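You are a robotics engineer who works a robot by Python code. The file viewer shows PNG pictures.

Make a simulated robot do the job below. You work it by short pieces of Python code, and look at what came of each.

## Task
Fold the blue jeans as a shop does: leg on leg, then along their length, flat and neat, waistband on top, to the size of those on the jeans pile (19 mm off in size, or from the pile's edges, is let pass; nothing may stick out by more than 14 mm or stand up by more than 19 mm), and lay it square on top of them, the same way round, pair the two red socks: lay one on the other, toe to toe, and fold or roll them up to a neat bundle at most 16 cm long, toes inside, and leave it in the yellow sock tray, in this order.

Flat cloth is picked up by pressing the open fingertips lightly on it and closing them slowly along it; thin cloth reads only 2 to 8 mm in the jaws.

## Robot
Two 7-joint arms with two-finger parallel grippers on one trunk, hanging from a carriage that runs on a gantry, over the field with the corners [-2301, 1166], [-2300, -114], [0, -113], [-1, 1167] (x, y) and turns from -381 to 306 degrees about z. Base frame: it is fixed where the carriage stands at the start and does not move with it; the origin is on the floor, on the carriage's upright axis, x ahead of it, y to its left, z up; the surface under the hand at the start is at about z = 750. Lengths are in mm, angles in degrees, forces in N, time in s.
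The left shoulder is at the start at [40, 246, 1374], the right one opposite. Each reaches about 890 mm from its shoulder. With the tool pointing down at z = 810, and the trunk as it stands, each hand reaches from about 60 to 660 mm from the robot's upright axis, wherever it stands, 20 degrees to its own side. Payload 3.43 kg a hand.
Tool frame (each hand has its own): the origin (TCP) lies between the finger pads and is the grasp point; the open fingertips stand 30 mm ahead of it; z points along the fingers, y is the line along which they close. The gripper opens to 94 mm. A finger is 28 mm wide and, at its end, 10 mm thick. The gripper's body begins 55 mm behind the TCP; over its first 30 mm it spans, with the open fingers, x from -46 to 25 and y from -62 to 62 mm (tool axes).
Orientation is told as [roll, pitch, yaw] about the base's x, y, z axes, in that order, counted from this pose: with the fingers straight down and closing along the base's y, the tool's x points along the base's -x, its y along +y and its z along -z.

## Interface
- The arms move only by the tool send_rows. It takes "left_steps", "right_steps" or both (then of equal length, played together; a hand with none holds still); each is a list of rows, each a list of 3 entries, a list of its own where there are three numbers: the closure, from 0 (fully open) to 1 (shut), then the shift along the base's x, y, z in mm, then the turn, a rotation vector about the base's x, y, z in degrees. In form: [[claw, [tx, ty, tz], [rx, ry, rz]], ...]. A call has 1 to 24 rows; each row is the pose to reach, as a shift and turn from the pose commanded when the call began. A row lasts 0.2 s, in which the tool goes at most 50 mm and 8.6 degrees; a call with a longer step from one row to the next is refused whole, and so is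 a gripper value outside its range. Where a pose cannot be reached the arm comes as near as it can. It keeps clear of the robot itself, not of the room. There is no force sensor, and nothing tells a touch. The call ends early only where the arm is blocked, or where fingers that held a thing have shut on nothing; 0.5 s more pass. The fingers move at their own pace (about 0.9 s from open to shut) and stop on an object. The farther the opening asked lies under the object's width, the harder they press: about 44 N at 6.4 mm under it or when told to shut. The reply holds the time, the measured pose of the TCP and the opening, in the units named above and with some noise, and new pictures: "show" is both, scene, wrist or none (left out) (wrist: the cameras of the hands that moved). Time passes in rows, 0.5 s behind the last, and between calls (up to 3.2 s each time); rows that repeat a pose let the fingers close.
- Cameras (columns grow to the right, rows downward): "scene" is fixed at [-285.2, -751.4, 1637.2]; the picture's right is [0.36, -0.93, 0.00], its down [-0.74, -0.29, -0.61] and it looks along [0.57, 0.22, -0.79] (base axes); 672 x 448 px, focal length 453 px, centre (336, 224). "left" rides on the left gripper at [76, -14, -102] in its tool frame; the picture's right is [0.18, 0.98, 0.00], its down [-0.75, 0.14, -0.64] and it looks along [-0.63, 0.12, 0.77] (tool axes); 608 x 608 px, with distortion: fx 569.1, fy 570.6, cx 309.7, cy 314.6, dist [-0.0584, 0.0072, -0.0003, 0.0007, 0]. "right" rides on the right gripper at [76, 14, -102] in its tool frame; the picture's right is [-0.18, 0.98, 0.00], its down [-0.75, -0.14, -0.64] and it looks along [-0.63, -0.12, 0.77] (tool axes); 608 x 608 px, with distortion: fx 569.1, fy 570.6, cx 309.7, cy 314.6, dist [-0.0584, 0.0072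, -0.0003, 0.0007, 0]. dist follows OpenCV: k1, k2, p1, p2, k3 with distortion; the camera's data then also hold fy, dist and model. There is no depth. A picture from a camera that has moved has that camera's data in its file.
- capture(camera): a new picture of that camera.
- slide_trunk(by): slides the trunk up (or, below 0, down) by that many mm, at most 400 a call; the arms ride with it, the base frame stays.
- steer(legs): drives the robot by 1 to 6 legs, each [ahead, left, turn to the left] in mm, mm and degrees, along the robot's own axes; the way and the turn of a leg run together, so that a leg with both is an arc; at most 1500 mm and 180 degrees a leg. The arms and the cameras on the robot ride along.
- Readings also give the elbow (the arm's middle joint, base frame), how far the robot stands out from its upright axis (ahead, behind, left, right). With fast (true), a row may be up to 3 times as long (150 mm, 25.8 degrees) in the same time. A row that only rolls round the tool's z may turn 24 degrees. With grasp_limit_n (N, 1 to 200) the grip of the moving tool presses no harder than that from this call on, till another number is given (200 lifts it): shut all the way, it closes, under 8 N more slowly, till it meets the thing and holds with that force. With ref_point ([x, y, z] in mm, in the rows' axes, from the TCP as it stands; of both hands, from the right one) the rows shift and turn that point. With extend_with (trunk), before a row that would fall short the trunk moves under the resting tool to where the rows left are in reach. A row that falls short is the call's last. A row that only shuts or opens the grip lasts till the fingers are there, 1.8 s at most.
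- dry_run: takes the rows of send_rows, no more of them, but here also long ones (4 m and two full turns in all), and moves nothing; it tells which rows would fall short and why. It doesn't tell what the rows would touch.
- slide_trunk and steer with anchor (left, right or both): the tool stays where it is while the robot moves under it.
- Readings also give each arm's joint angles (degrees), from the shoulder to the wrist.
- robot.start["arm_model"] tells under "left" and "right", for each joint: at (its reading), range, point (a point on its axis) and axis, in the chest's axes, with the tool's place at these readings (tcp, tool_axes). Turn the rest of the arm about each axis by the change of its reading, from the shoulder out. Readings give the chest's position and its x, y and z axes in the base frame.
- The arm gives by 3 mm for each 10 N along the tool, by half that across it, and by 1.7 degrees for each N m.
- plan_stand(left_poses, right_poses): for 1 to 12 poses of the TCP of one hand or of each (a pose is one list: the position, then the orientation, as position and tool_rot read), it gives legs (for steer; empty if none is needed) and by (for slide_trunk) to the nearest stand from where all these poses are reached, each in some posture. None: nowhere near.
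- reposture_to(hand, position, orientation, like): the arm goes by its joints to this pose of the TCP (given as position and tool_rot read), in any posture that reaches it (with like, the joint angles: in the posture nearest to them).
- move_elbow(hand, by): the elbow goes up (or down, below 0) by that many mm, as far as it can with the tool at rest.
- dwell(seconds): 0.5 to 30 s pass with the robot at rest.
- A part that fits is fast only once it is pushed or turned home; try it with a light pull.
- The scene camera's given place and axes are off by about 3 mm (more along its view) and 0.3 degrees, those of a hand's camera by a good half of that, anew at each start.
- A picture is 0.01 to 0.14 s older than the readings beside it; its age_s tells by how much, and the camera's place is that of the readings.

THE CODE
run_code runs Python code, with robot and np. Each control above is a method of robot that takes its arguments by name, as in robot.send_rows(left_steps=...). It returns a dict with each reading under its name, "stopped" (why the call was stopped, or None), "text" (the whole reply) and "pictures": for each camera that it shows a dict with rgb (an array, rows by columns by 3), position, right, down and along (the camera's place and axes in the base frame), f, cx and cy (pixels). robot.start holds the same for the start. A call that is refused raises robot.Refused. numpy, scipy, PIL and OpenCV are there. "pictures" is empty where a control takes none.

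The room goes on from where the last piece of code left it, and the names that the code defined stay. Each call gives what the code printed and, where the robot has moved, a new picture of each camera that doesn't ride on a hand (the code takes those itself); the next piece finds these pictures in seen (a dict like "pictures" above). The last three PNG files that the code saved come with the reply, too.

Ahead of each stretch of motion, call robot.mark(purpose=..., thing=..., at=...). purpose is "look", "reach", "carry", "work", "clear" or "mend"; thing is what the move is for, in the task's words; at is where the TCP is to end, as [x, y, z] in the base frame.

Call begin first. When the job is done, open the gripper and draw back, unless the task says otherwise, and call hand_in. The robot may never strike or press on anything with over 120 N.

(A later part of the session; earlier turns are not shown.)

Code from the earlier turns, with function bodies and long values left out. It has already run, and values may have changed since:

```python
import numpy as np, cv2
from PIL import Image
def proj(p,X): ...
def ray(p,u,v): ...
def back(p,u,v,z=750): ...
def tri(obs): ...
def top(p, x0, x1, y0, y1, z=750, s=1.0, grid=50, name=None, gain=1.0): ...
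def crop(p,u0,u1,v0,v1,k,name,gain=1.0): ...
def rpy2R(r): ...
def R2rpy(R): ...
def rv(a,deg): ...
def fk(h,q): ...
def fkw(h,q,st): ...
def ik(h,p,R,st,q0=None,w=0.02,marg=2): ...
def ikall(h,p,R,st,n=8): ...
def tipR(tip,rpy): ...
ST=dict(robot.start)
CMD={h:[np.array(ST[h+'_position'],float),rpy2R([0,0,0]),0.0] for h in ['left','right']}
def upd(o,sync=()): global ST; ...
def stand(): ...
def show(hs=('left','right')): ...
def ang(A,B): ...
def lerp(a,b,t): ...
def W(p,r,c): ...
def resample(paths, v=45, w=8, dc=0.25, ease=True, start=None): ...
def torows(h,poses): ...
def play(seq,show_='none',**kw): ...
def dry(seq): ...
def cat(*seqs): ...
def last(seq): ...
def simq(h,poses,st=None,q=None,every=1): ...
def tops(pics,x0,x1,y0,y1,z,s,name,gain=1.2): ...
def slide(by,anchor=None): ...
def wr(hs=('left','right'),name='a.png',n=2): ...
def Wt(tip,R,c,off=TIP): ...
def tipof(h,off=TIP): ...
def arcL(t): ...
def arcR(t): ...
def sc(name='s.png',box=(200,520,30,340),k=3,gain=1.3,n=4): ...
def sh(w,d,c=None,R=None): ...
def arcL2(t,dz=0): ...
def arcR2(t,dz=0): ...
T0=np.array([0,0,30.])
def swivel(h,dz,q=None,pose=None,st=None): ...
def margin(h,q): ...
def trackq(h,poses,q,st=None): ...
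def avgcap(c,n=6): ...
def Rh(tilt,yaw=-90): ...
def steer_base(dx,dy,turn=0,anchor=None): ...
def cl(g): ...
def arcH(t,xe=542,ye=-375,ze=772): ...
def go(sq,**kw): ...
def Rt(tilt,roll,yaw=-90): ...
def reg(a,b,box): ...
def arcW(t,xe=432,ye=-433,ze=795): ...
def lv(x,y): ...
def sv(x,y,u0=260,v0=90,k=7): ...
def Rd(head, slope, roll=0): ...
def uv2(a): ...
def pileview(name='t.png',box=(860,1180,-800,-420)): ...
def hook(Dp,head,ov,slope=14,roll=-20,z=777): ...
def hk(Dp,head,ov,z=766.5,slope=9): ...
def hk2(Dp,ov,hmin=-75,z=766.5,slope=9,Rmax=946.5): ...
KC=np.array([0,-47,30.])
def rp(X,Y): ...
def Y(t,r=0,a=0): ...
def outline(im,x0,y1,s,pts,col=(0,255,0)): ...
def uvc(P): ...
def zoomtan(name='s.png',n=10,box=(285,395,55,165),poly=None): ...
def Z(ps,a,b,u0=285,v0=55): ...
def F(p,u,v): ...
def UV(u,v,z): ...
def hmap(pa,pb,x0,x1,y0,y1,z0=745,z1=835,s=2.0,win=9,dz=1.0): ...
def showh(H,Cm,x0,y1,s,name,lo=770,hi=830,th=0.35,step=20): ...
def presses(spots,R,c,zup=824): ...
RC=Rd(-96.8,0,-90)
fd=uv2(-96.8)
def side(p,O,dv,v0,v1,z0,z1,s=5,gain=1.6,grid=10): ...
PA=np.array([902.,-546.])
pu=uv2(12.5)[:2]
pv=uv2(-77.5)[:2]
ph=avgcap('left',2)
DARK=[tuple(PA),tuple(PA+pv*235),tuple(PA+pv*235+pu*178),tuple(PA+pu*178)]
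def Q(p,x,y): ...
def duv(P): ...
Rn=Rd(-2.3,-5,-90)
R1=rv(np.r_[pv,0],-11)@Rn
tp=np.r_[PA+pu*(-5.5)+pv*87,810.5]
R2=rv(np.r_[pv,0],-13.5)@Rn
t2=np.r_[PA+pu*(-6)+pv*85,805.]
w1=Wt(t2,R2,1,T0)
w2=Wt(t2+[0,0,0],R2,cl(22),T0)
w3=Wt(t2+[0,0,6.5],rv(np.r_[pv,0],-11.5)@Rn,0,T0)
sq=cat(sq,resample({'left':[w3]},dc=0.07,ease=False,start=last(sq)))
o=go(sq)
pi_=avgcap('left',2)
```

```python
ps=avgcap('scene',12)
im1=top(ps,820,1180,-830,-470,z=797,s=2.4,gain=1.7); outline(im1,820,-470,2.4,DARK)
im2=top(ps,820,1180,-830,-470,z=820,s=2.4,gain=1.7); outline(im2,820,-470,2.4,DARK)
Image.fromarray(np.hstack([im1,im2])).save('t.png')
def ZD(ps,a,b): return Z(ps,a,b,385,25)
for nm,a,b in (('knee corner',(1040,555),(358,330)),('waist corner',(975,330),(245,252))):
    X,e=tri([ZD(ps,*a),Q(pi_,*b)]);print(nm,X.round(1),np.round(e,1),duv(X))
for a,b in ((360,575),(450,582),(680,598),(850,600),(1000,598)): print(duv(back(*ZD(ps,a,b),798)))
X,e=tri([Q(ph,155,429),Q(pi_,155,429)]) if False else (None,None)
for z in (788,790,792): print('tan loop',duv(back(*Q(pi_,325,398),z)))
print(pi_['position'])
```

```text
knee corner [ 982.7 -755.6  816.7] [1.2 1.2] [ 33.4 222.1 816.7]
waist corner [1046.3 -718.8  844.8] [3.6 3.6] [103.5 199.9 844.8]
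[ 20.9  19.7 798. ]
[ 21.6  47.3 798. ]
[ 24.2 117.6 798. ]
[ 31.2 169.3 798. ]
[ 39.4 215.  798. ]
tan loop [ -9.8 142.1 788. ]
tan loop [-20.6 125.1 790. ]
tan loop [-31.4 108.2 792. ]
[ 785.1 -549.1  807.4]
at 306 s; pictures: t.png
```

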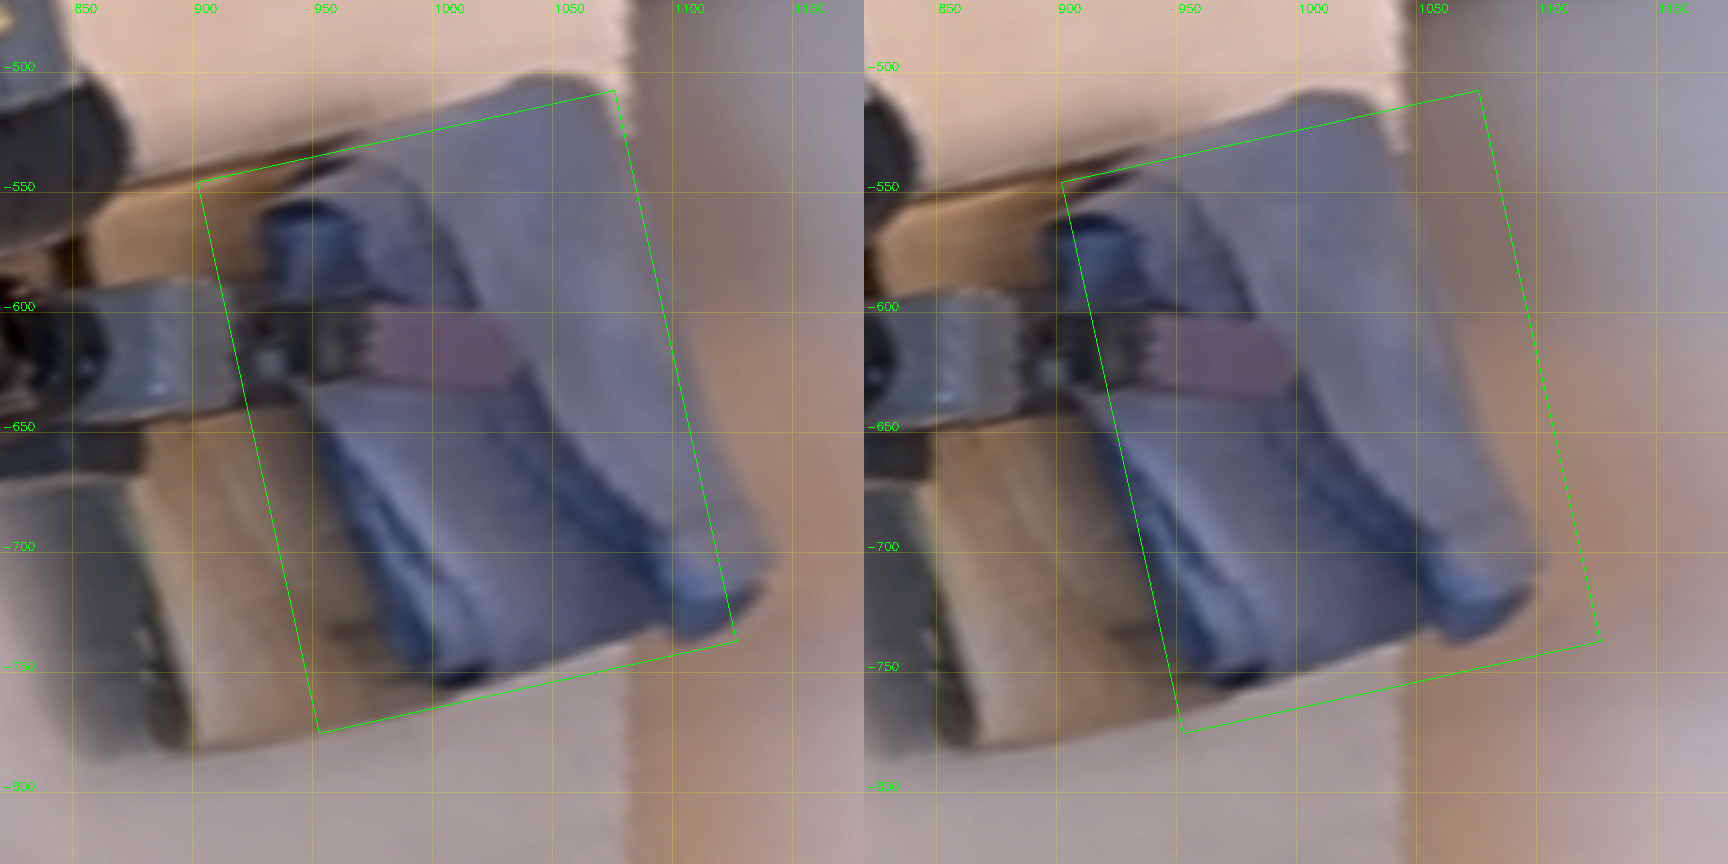

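```python
def DV(u,v,z): return np.r_[PA+pu*u+pv*v,z]
KB=np.array([0,-56.,27])
for hd in (-5,-15,-25):
    for slp in (20,28):
        w=Wt(DV(43,118,808),Rd(hd,slp,-90),0,KB)
        q,e,a,el=ik('left',w[0],w[1],stand(),ST['left_joint angles']);print(hd,slp,round(e,1),round(a,1),q.round(),el.round())
```

```text
-5 20 2.4 0.4 [ 79.  67. -51.  10.  -2. -42. -22.] [ 501. -407.  948.]
-5 28 13.9 2.4 [ 80.  67. -37.  10.  -0. -44. -36.] [ 504. -402.  957.]
-15 20 0.0 0.0 [  98.   76. -103.   24.  -26.  -29.   18.] [ 530. -364.  968.]
-15 28 4.8 0.7 [ 78.  68. -25.  10.  -1. -38. -49.] [ 511. -393.  959.]
-25 20 0.0 0.0 [ 102.   84. -104.   34.  -23.  -23.   12.] [ 550. -321.  965.]
-25 28 0.5 0.1 [ 81.  71. -27.   9. -13. -31. -48.] [ 521. -379.  967.]
at 306 s; pictures: none, as the robot has not moved
```

```python
robot.mark(purpose='mend',thing='blue jeans',at=[915,-640,880])
l=CMD['left']; RG=Rd(-22,21,-90)
w1=sh(l,np.r_[-pu*52,1]); 
w2=Wt(DV(-66,95,806),Rd(-8,11,-90),0,KB)
w3=Wt(DV(-20,110,845),Rd(-17,18,-90),0,KB)
w4=Wt(DV(42,118,842),RG,0,KB)
sq=resample({'left':[w1,w2,w3,w4]},v=[16,22,28,22],w=5)
o=go(sq); show(['left']); print(duv(tipof('left',KB)))
pj=avgcap('left',3); Image.fromarray(np.clip(255*(np.rot90(pj['rgb'],1)/255.)**0.8,0,255).astype(np.uint8)).resize((1000,1000),Image.BICUBIC).save('a.png')
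ps=zoomtan(n=6,box=(385,505,25,125),poly=DARK)
im1=top(pj,820,1180,-830,-470,z=800,s=2.4,gain=1.2); outline(im1,820,-470,2.4,DARK)
im2=top(pj,820,1180,-830,-470,z=820,s=2.4,gain=1.2); outline(im2,820,-470,2.4,DARK)
Image.fromarray(np.hstack([im1,im2])).save('t.png')
```

```text
dry 13 every row is in reach
t 308.8 stopped None stand [   0.  -110.2  959.2 -100.8]
  left [964.5, -650.2, 904.3] [68.7, 0.1, -112.1] gap 93.9 err [ 0.7 -0.   0.3] q [99.8, 81.4, -89.6, 29.1, -26.1, -27.9, 1.9] el [544.0, -337.0, 973.0]
[ 42.5 117.9 842.3]
at 309 s; pictures: scene, a.png, s.png, t.png
```

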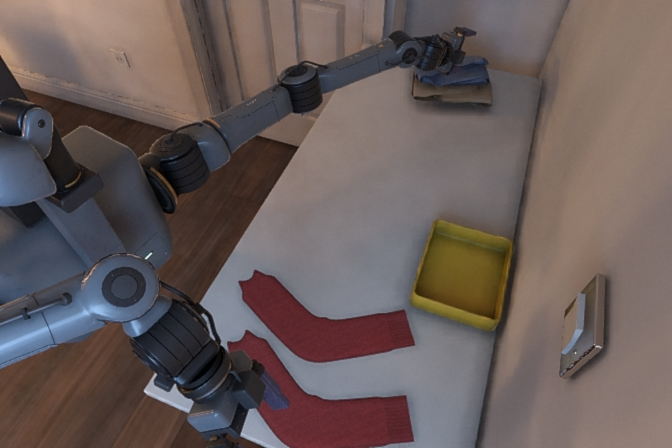

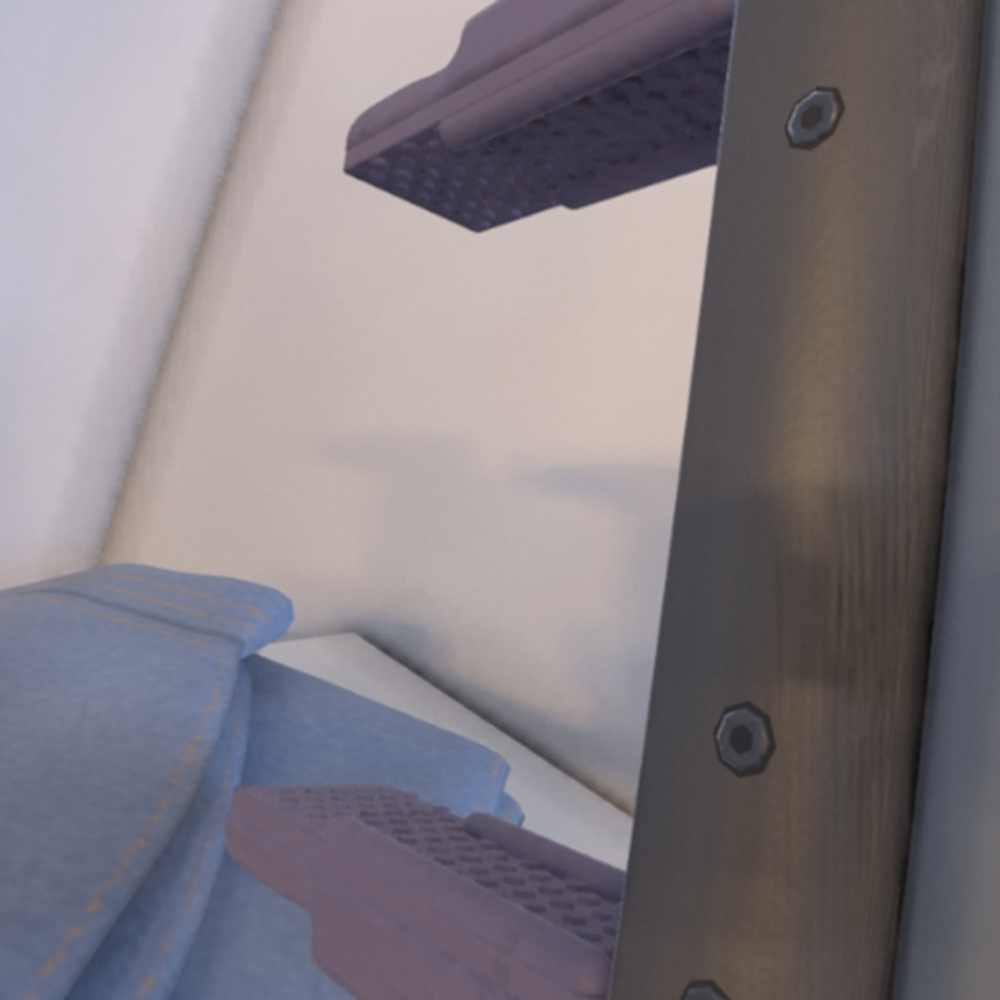

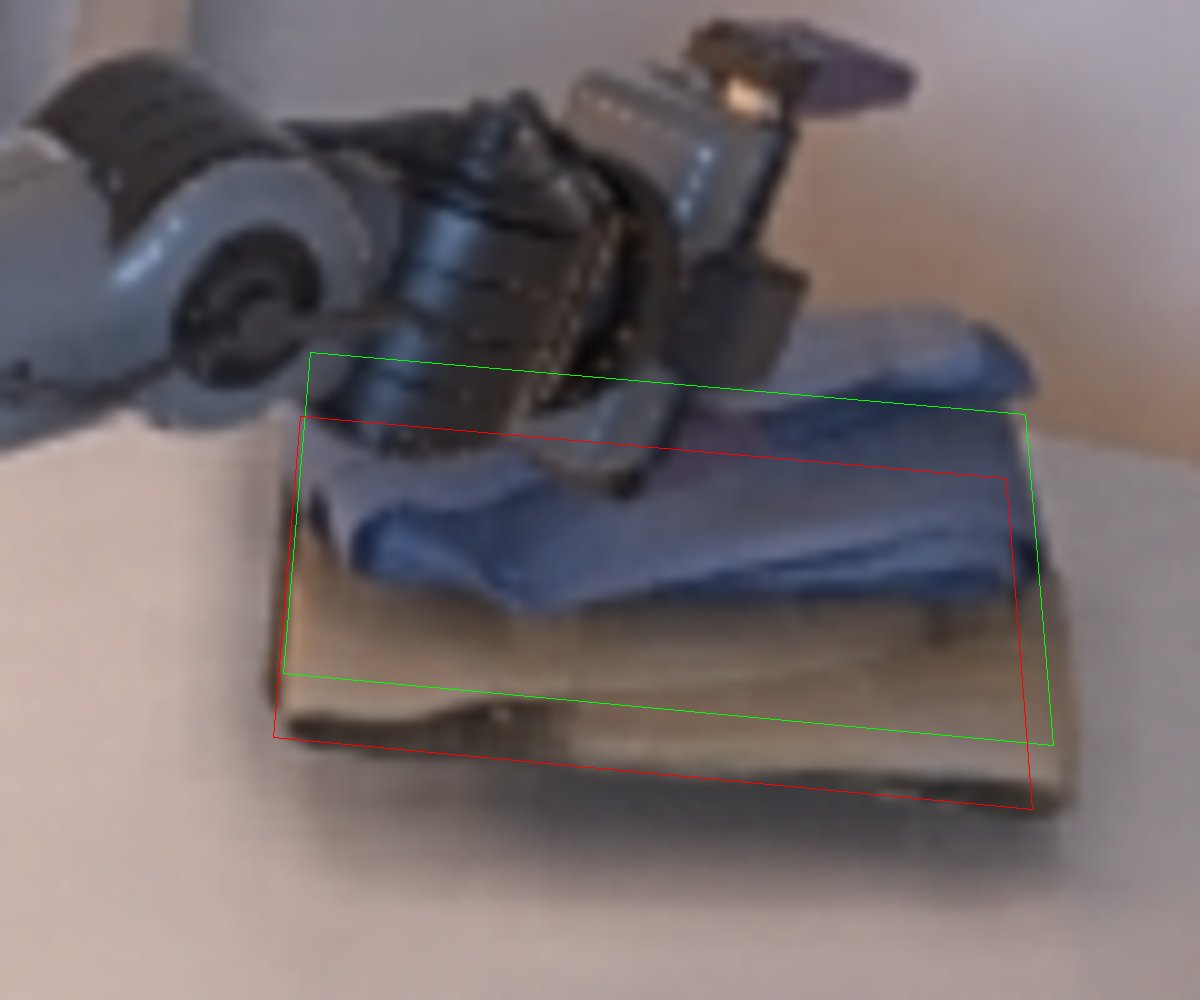

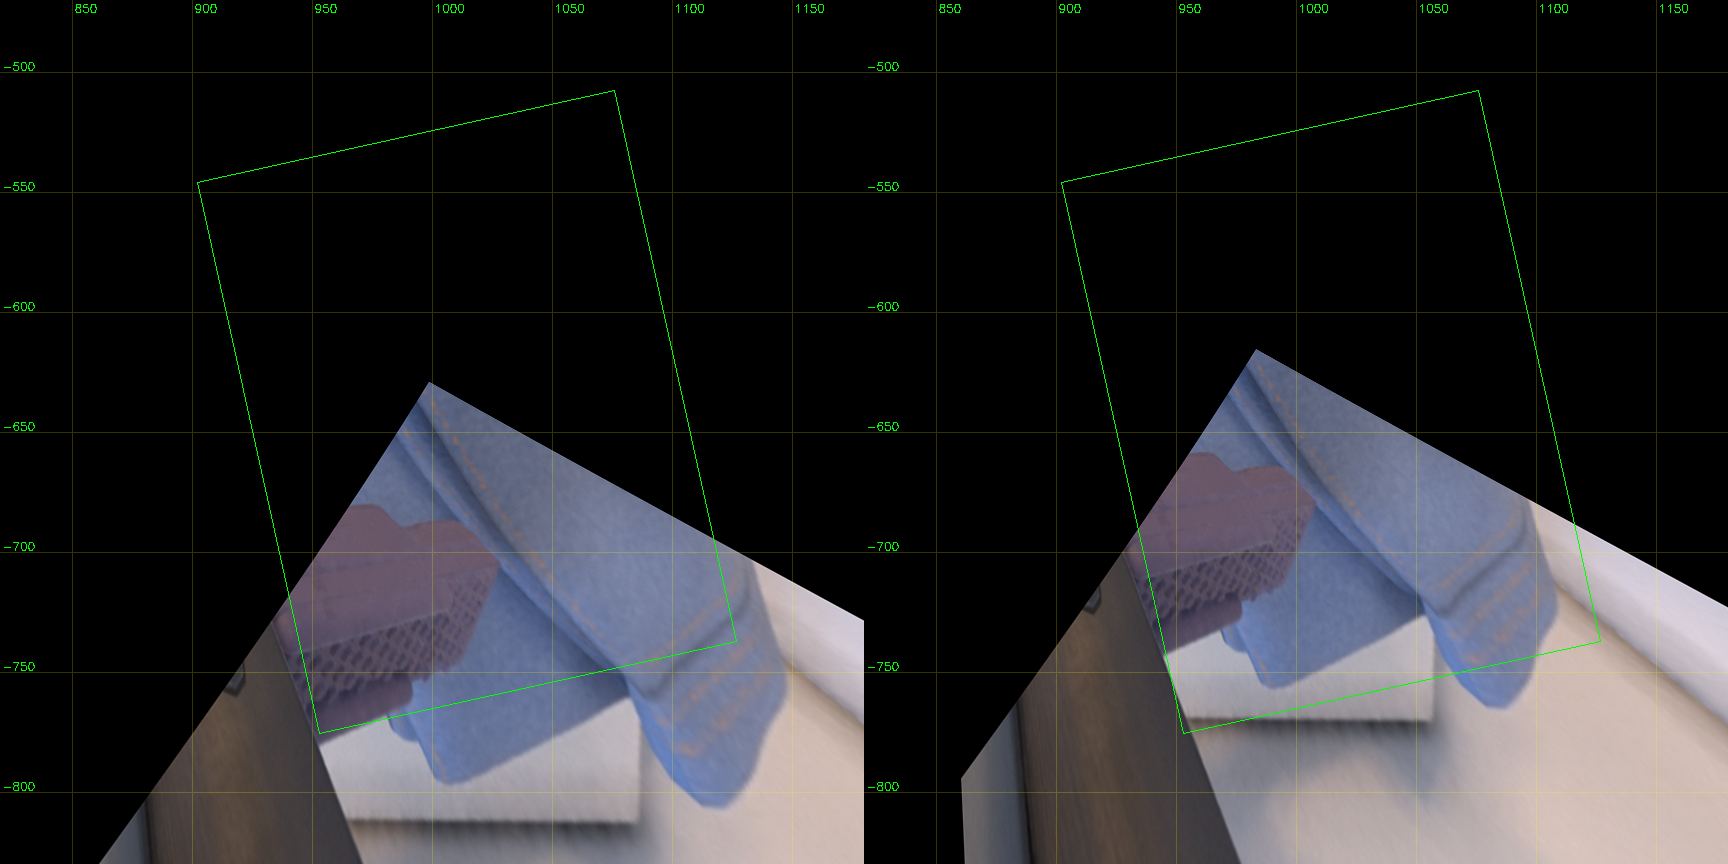

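```python
o=go(resample({'left':[Wt(DV(43,118,818),RG,0,KB),Wt(DV(43,118,808),RG,0,KB)]},v=[12,4])); show(['left']); print(duv(tipof('left',KB)),R2rpy(RG).round(1))
pk=avgcap('left',2); Image.fromarray(np.clip(255*(np.rot90(pk['rgb'],1)/255.)**0.8,0,255).astype(np.uint8)).resize((1000,1000),Image.BICUBIC).save('a.png')
ps=zoomtan(n=6,box=(385,505,25,125),poly=DARK)
```

```text
dry 6 every row is in reach
t 310.4 stopped None stand [ 9.000e-01 -1.105e+02  9.593e+02 -1.008e+02]
  left [965.2, -650.4, 873.2] [68.9, 0.0, -112.0] gap 93.0 err [ 0.4 -0.4  3.2] q [93.2, 81.9, -90.5, 30.2, -24.3, -26.0, 8.3] el [545.0, -335.0, 963.0]
[ 43.3 118.5 811.2] [  69.    0. -112.]
at 310 s; pictures: scene, a.png, s.png
```

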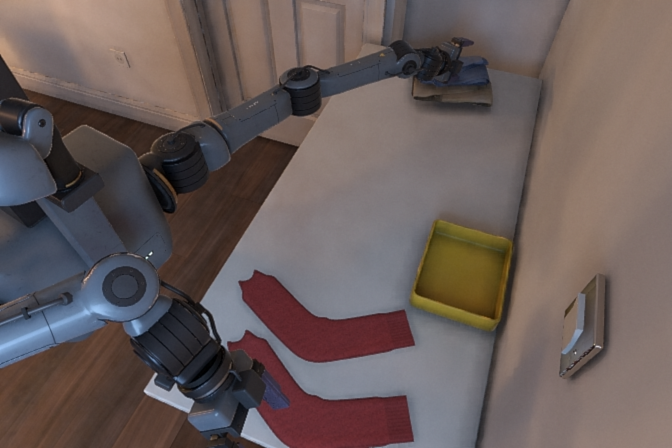

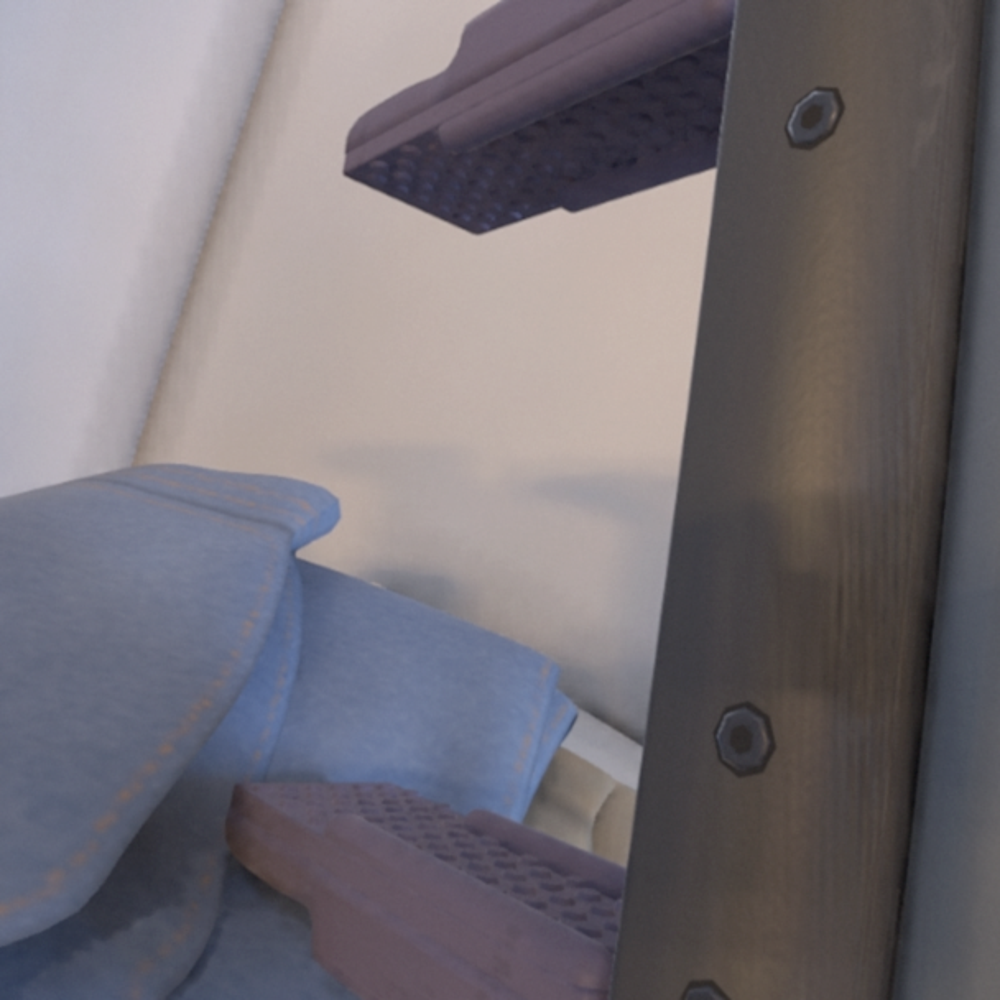

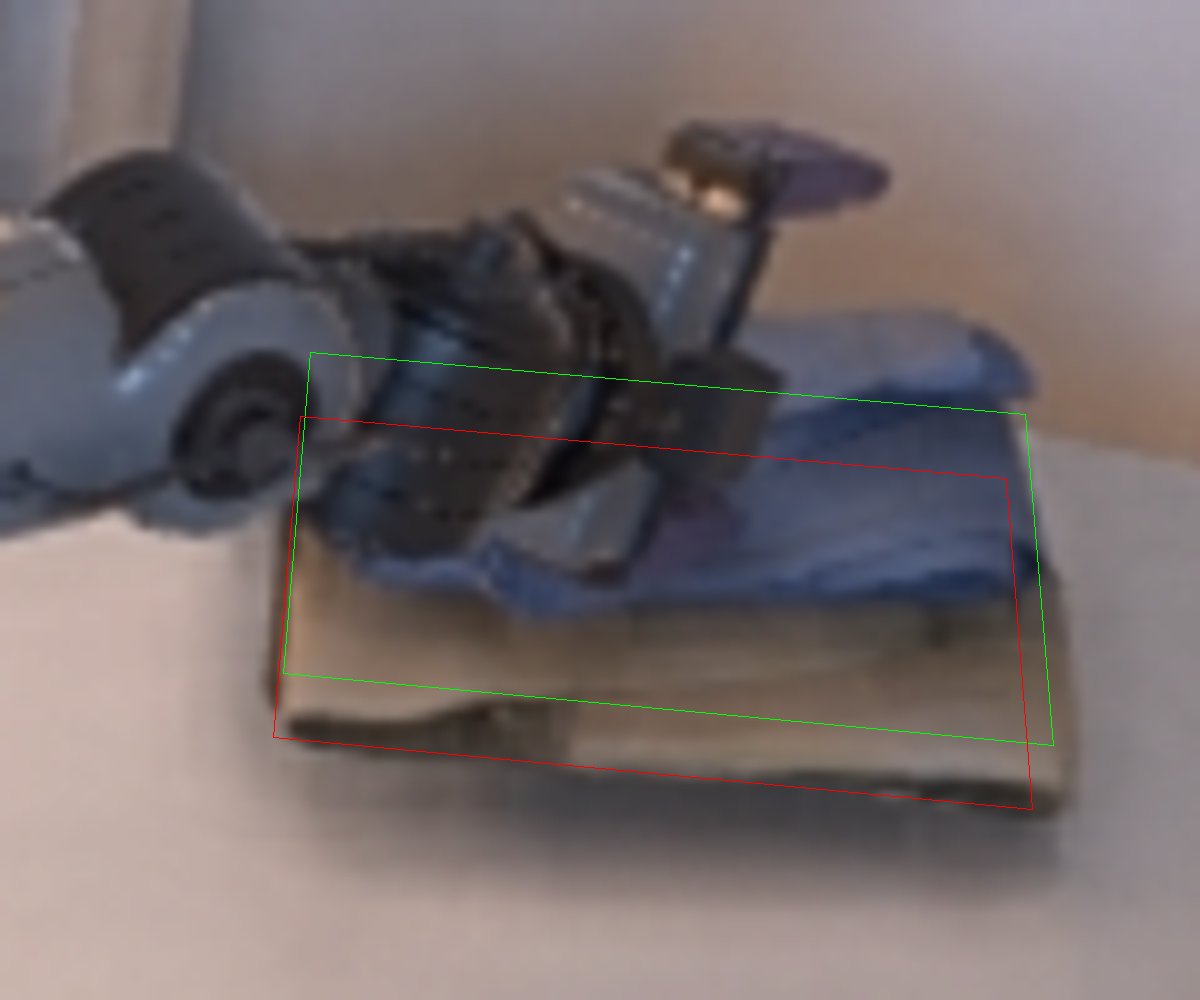

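```python
ps0=ps
o=go(resample({'left':[Wt(DV(28,119,808.7),RG,0,KB)]},v=4)); show(['left']); print(duv(tipof('left',KB)))
pk2=avgcap('left',2); Image.fromarray(np.clip(255*(np.rot90(pk2['rgb'],1)/255.)**0.8,0,255).astype(np.uint8)).resize((1000,1000),Image.BICUBIC).save('a.png')
ps=zoomtan(n=6,box=(385,505,25,125),poly=DARK)
```

```text
dry 5 every row is in reach
t 311.8 stopped None stand [   1.  -110.3  959.1 -100.8]
  left [953.3, -653.2, 872.8] [69.2, 0.2, -112.0] gap 93.3 err [3.  1.  2.1] q [92.9, 84.5, -90.3, 36.9, -24.8, -29.9, 10.0] el [551.0, -321.0, 962.0]
[ 31.4 118.6 810.9]
at 312 s; pictures: scene, a.png, s.png
```

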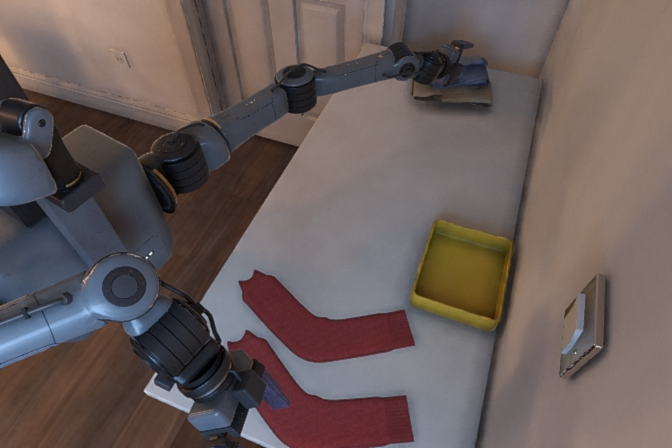

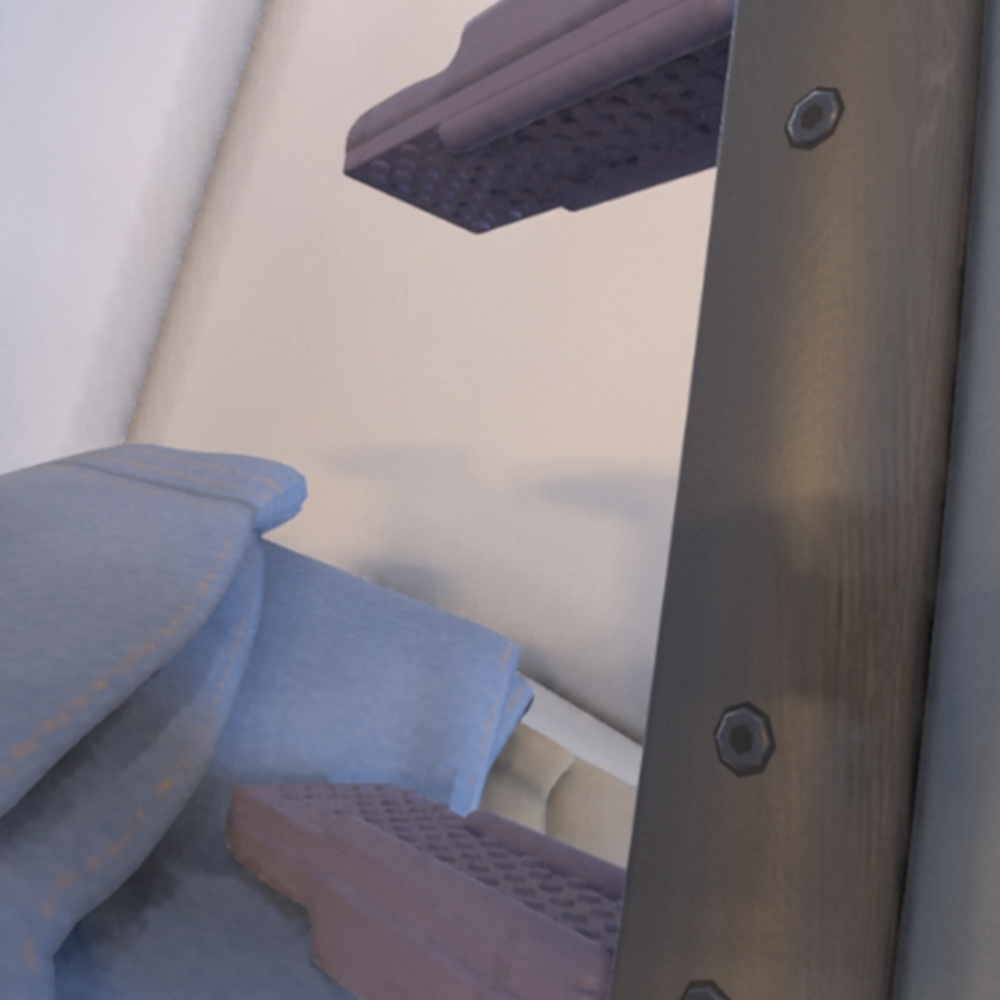

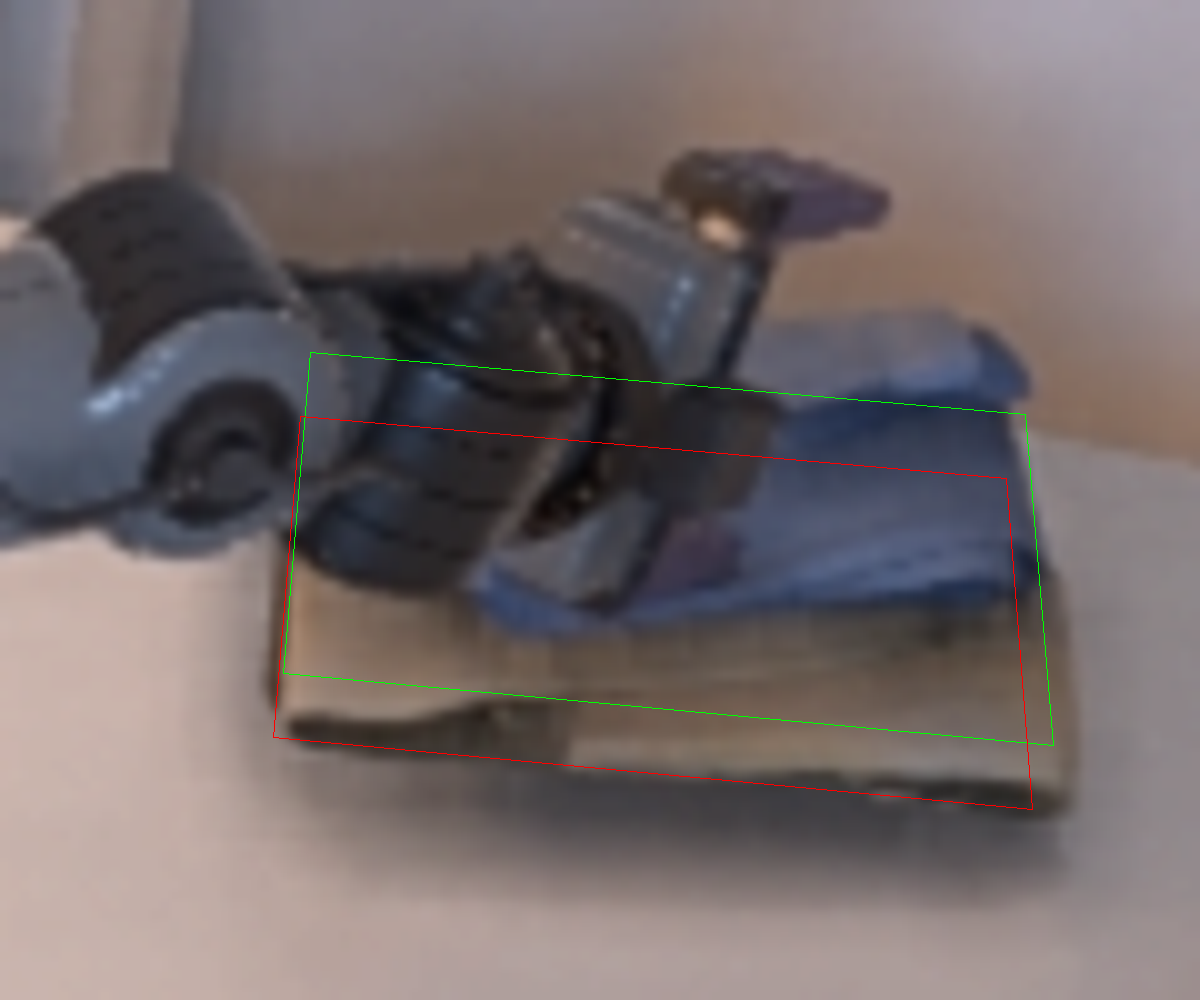

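```python
robot.mark(purpose='mend',thing='blue jeans',at=[965,-650,873])
sq=resample({'left':[Wt(DV(47,117,808.7),RG,0,KB)]},v=5)
sq=cat(sq,resample({'left':[Wt(DV(42,117,836),RG,0,KB),Wt(DV(-25,105,838),Rd(-15,16,-90),0,KB),Wt(DV(-68,90,806),Rd(-6,9,-90),0,KB)]},v=[14,28,24],w=5,start=last(sq)))
o=go(sq); show(['left'])
pk3=avgcap('left',3); Image.fromarray(np.clip(255*(np.rot90(pk3['rgb'],1)/255.)**0.7,0,255).astype(np.uint8)).resize((1000,1000),Image.BICUBIC).save('a.png')
ps=zoomtan(n=6,box=(385,505,25,125),poly=DARK)
```

```text
dry 14 every row is in reach
t 315.1 stopped None stand [  -0.  -110.   959.2 -100.8]
  left [837.3, -646.0, 866.0] [80.9, -0.3, -96.4] gap 93.9 err [0.  0.7 0.5] q [88.4, 90.4, -92.3, 70.1, -30.3, -71.1, 33.1] el [562.0, -288.0, 957.0]
at 315 s; pictures: scene, a.png, s.png
```

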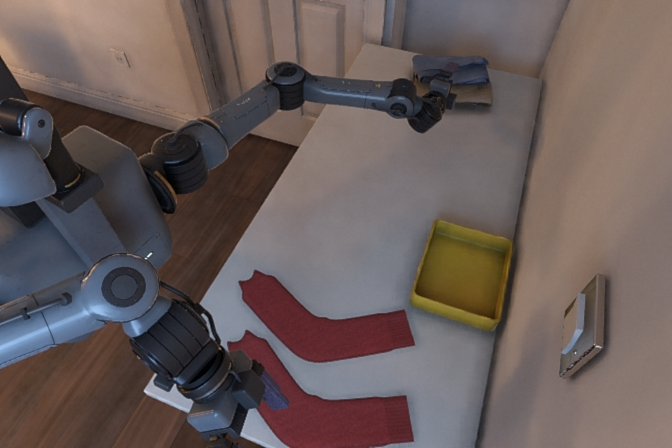

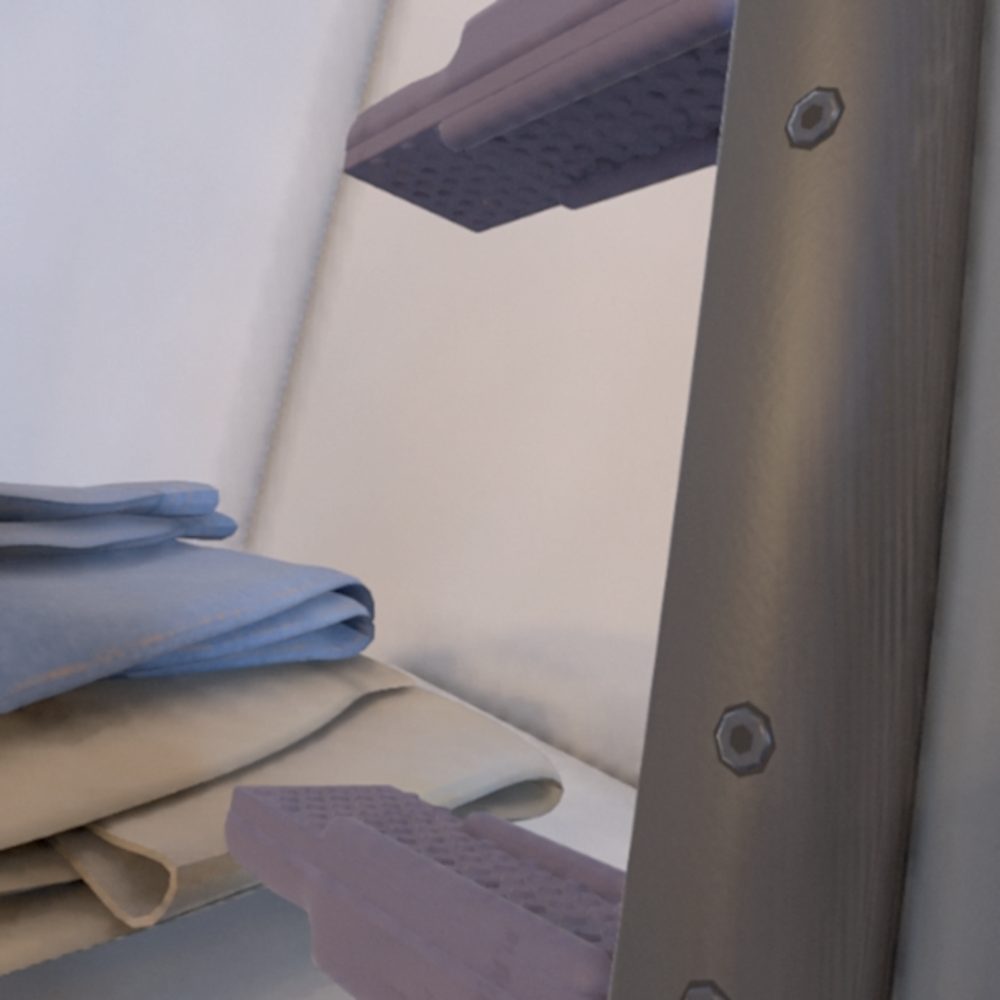

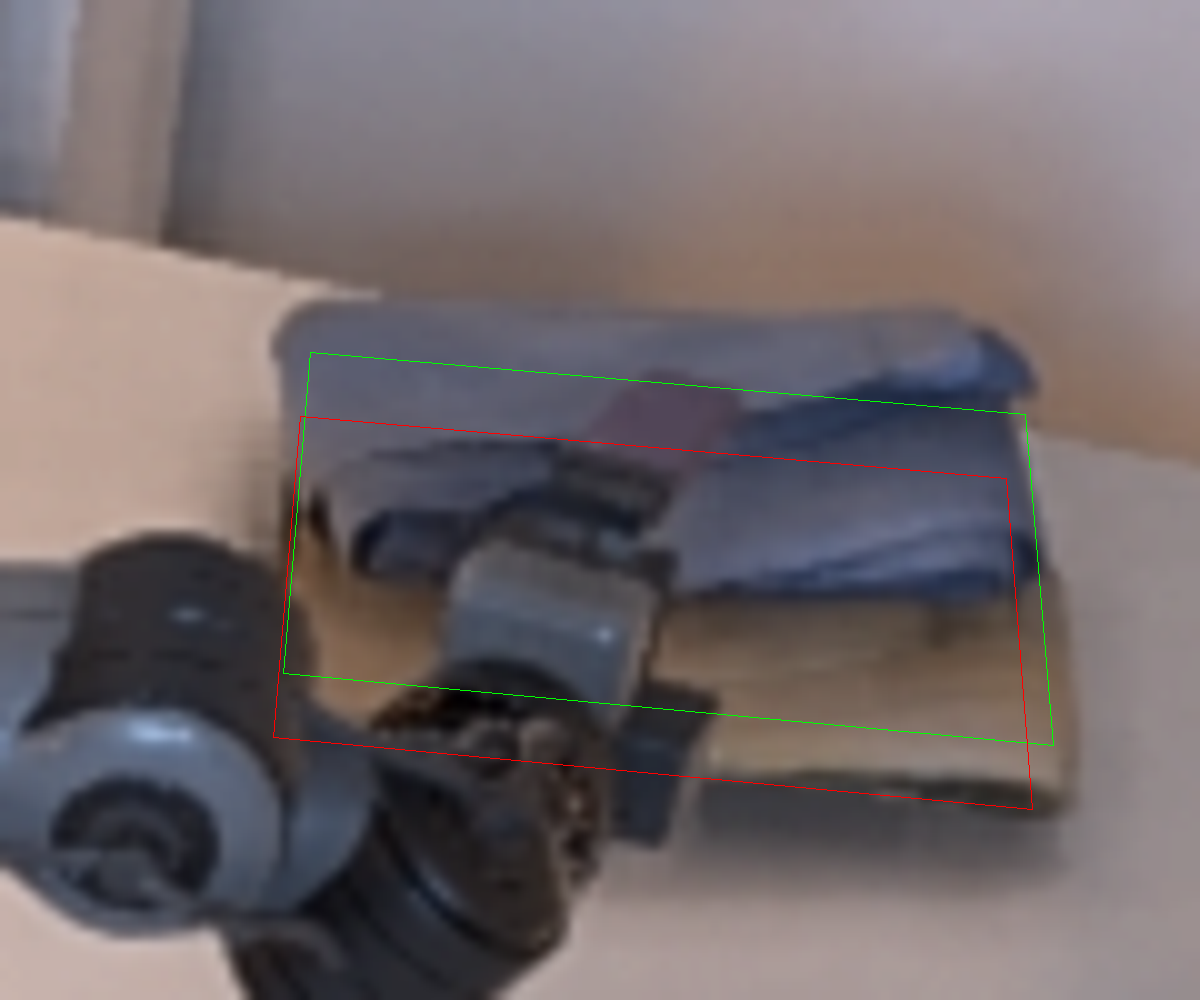

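```python
robot.mark(purpose='mend',thing='tan jeans with the blue jeans on it',at=[887,-636,812])
R6=rv(np.r_[pv,0],-11.5)@Rn; R8=rv(np.r_[pv,0],-12.7)@Rn
w1=Wt(DV(-66,84,768),R6,0,KC); w2=Wt(DV(-50,86,765),R6,0,KC); w3=Wt(DV(-11,94,765),R6,0,KC)
tc=w3[0]+R6@T0; print(duv(tc))
w4=Wt(tc+[0,0,-2],R6,cl(60),T0); w5=Wt(tc+[0,0,-6],R8,cl(22),T0); w6=Wt(tc+[0,0,-6],R8,1,T0)
sq=resample({'left':[w1,w2,w3]},v=[16,12,14],w=4)
sq=cat(sq,resample({'left':[w4,w5]},dc=0.085,ease=False,start=last(sq))); sq['left']+=[w6]
o=go(sq,grasp_limit_n=200); show(['left'])
pk3=avgcap('left',2); Image.fromarray(np.clip(255*(np.rot90(pk3['rgb'],1)/255.)**0.7,0,255).astype(np.uint8)).save('a.png')
ps=zoomtan(n=4,box=(385,505,25,125),poly=DARK)
```

```text
[ -5.5  93.  811.7]
dry 20 every row is in reach
t 320.1 stopped None stand [-3.000e-01 -1.101e+02  9.592e+02 -1.008e+02]
  left [886.8, -636.5, 809.2] [82.8, -2.6, -92.3] gap 24.2 err [-0.2  0.2 -0.3] q [80.0, 83.9, -96.6, 54.1, -23.4, -64.1, 40.5] el [550.0, -322.0, 944.0]
at 320 s; pictures: scene, a.png, s.png
```

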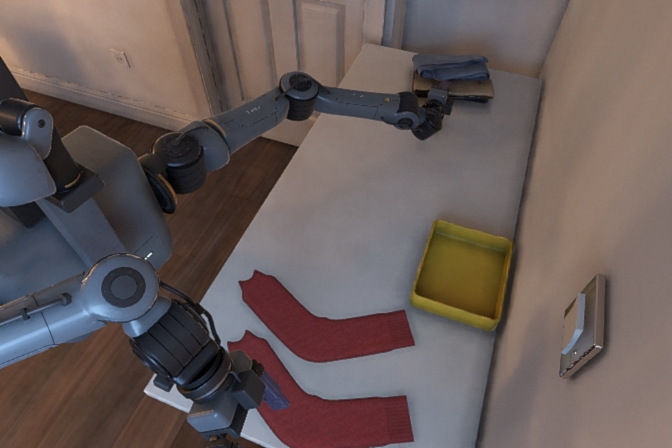

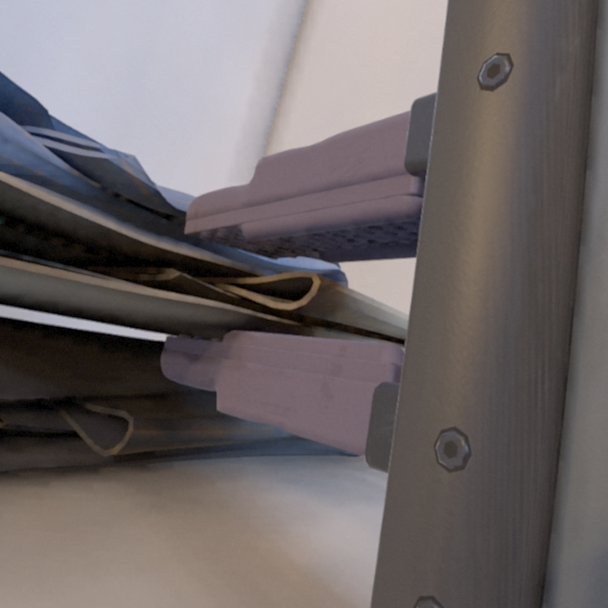

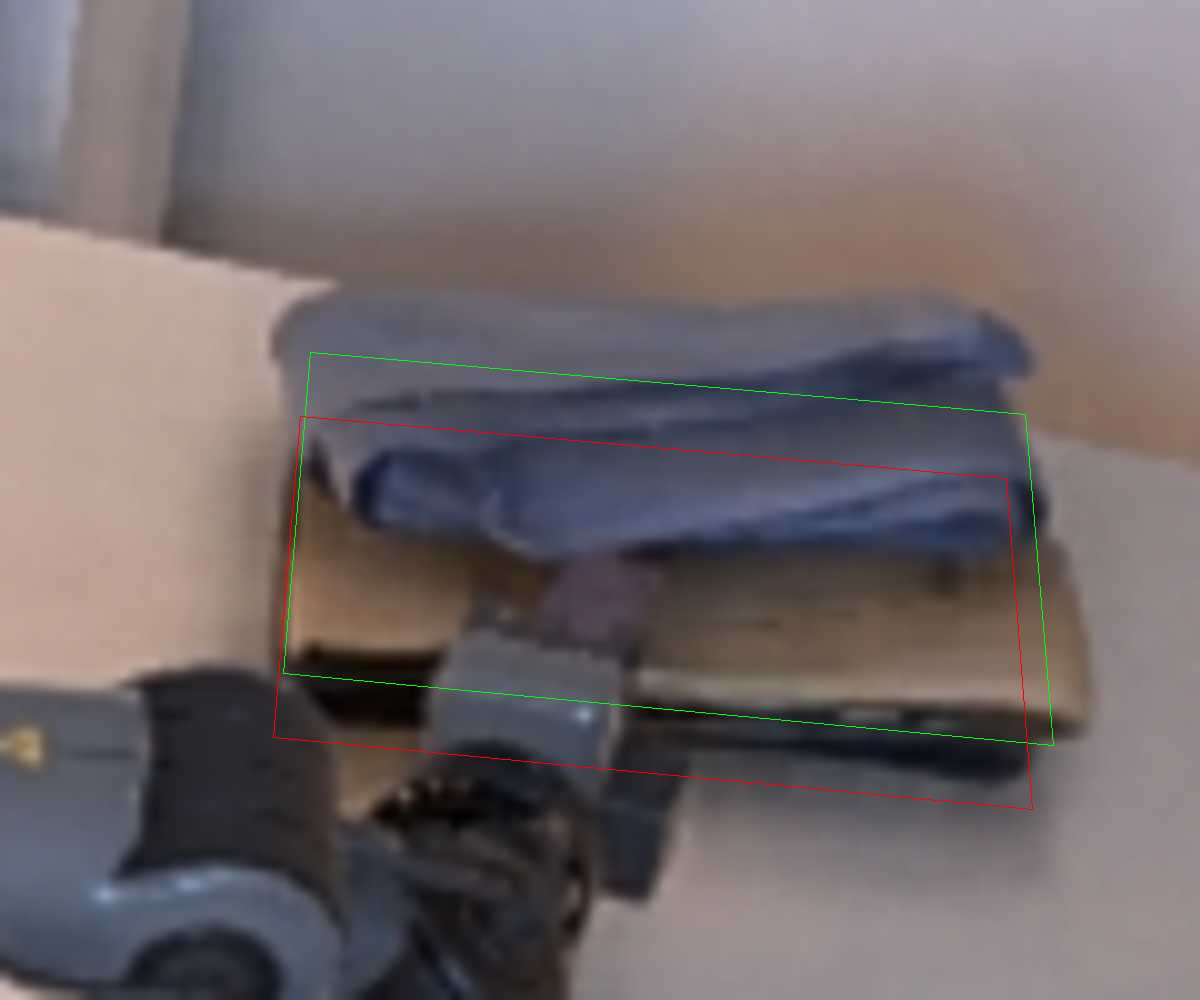

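```python
robot.mark(purpose='mend',thing='tan jeans with the blue jeans on it',at=[794,-247,763])
w1=Wt(tc+[0,0,0],rv(np.r_[pv,0],-3)@Rn,1,T0); w2=Wt(DV(-14,80,818),Rd(-5,-6,-90),1,T0)
o=go(resample({'left':[w1,w2]},v=10,w=2.2)); show(['left'])
pk3=avgcap('left',2); Image.fromarray(np.clip(255*(np.rot90(pk3['rgb'],1)/255.)**0.7,0,255).astype(np.uint8)).save('a.png')
ps=zoomtan(n=4,box=(385,505,25,125),poly=DARK)
tN=np.array([790.4,-276.6,763.])
wps=[Wt((900,-560,818),Rd(-14,-6,-90),1,T0),Wt((885,-470,816),Rd(-38,-6,-90),1,T0),Wt((853,-375,812),Rd(-66,-6,-90),1,T0),Wt((812,-300,802),Rd(-88,-5,-90),1,T0),Wt(tN+[2,0,14],Rd(-96.8,-3,-90),1,T0),Wt(tN,Rd(-96.8,-0.7,-90),1,T0)]
sq=resample({'left':wps},v=[20,20,20,20,14,5],w=4)
nx=resample({'left':[Wt(tN-fd*60,RC,0,T0)]},start=last(sq))
dry(cat(sq,nx)); simq('left',cat(sq,nx)['left'],every=4)
```

```text
dry 8 every row is in reach
t 323.1 stopped None stand [-7.000e-01 -1.098e+02  9.593e+02 -1.008e+02]
  left [876.5, -624.8, 815.6] [95.5, 0.1, -95.1] gap 24.5 err [ 0.6 -0.3  0.7] q [85.5, 87.0, -114.7, 61.1, 2.6, -71.5, 26.4] el [557.0, -303.0, 943.0]
dry 34 every row is in reach
left 0 [ 875. -615.  815.] 0.0 0.0 [  85.   89. -116.   64.    8.  -72.   23.] [ 560. -290.  943.]
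left 4 [ 870. -539.  815.] 0.0 0.0 [  75.  105. -113.   81.   32.  -62.    8.] [ 574. -196.  964.]
left 8 [ 864. -474.  813.] 0.0 0.0 [  67.  117. -117.   89.   46.  -42.   10.] [ 566. -132.  997.]
left 12 [ 854. -413.  811.] 0.0 0.0 [  63.  123. -127.   87.   59.  -22.   16.] [ 555. -100. 1016.]
left 16 [ 842. -355.  809.] 0.0 0.0 [  68.  125. -140.   76.   72.   -1.   25.] [ 550.  -79. 1002.]
left 20 [ 822. -300.  803.] 0.0 0.0 [  86.  132. -145.   61.   77.   30.   34.] [534. -36. 947.]
left 24 [ 801. -254.  783.] 0.0 0.0 [ 112.  138. -131.   44.   75.   76.   46.] [512. -33. 851.]
left 28 [ 794. -247.  763.] 0.0 0.0 [ 115.  139. -129.   42.   71.   84.   43.] [509. -35. 841.]
left 32 [ 800. -195.  763.] 0.0 0.0 [ 117.  142. -119.   37.   60.   98.   37.] [500. -28. 831.]
left 33 [ 801. -187.  763.] 0.0 0.0 [ 118.  142. -117.   36.   59.   99.   36.] [500. -28. 830.]
at 324 s; pictures: scene, a.png, s.png
```

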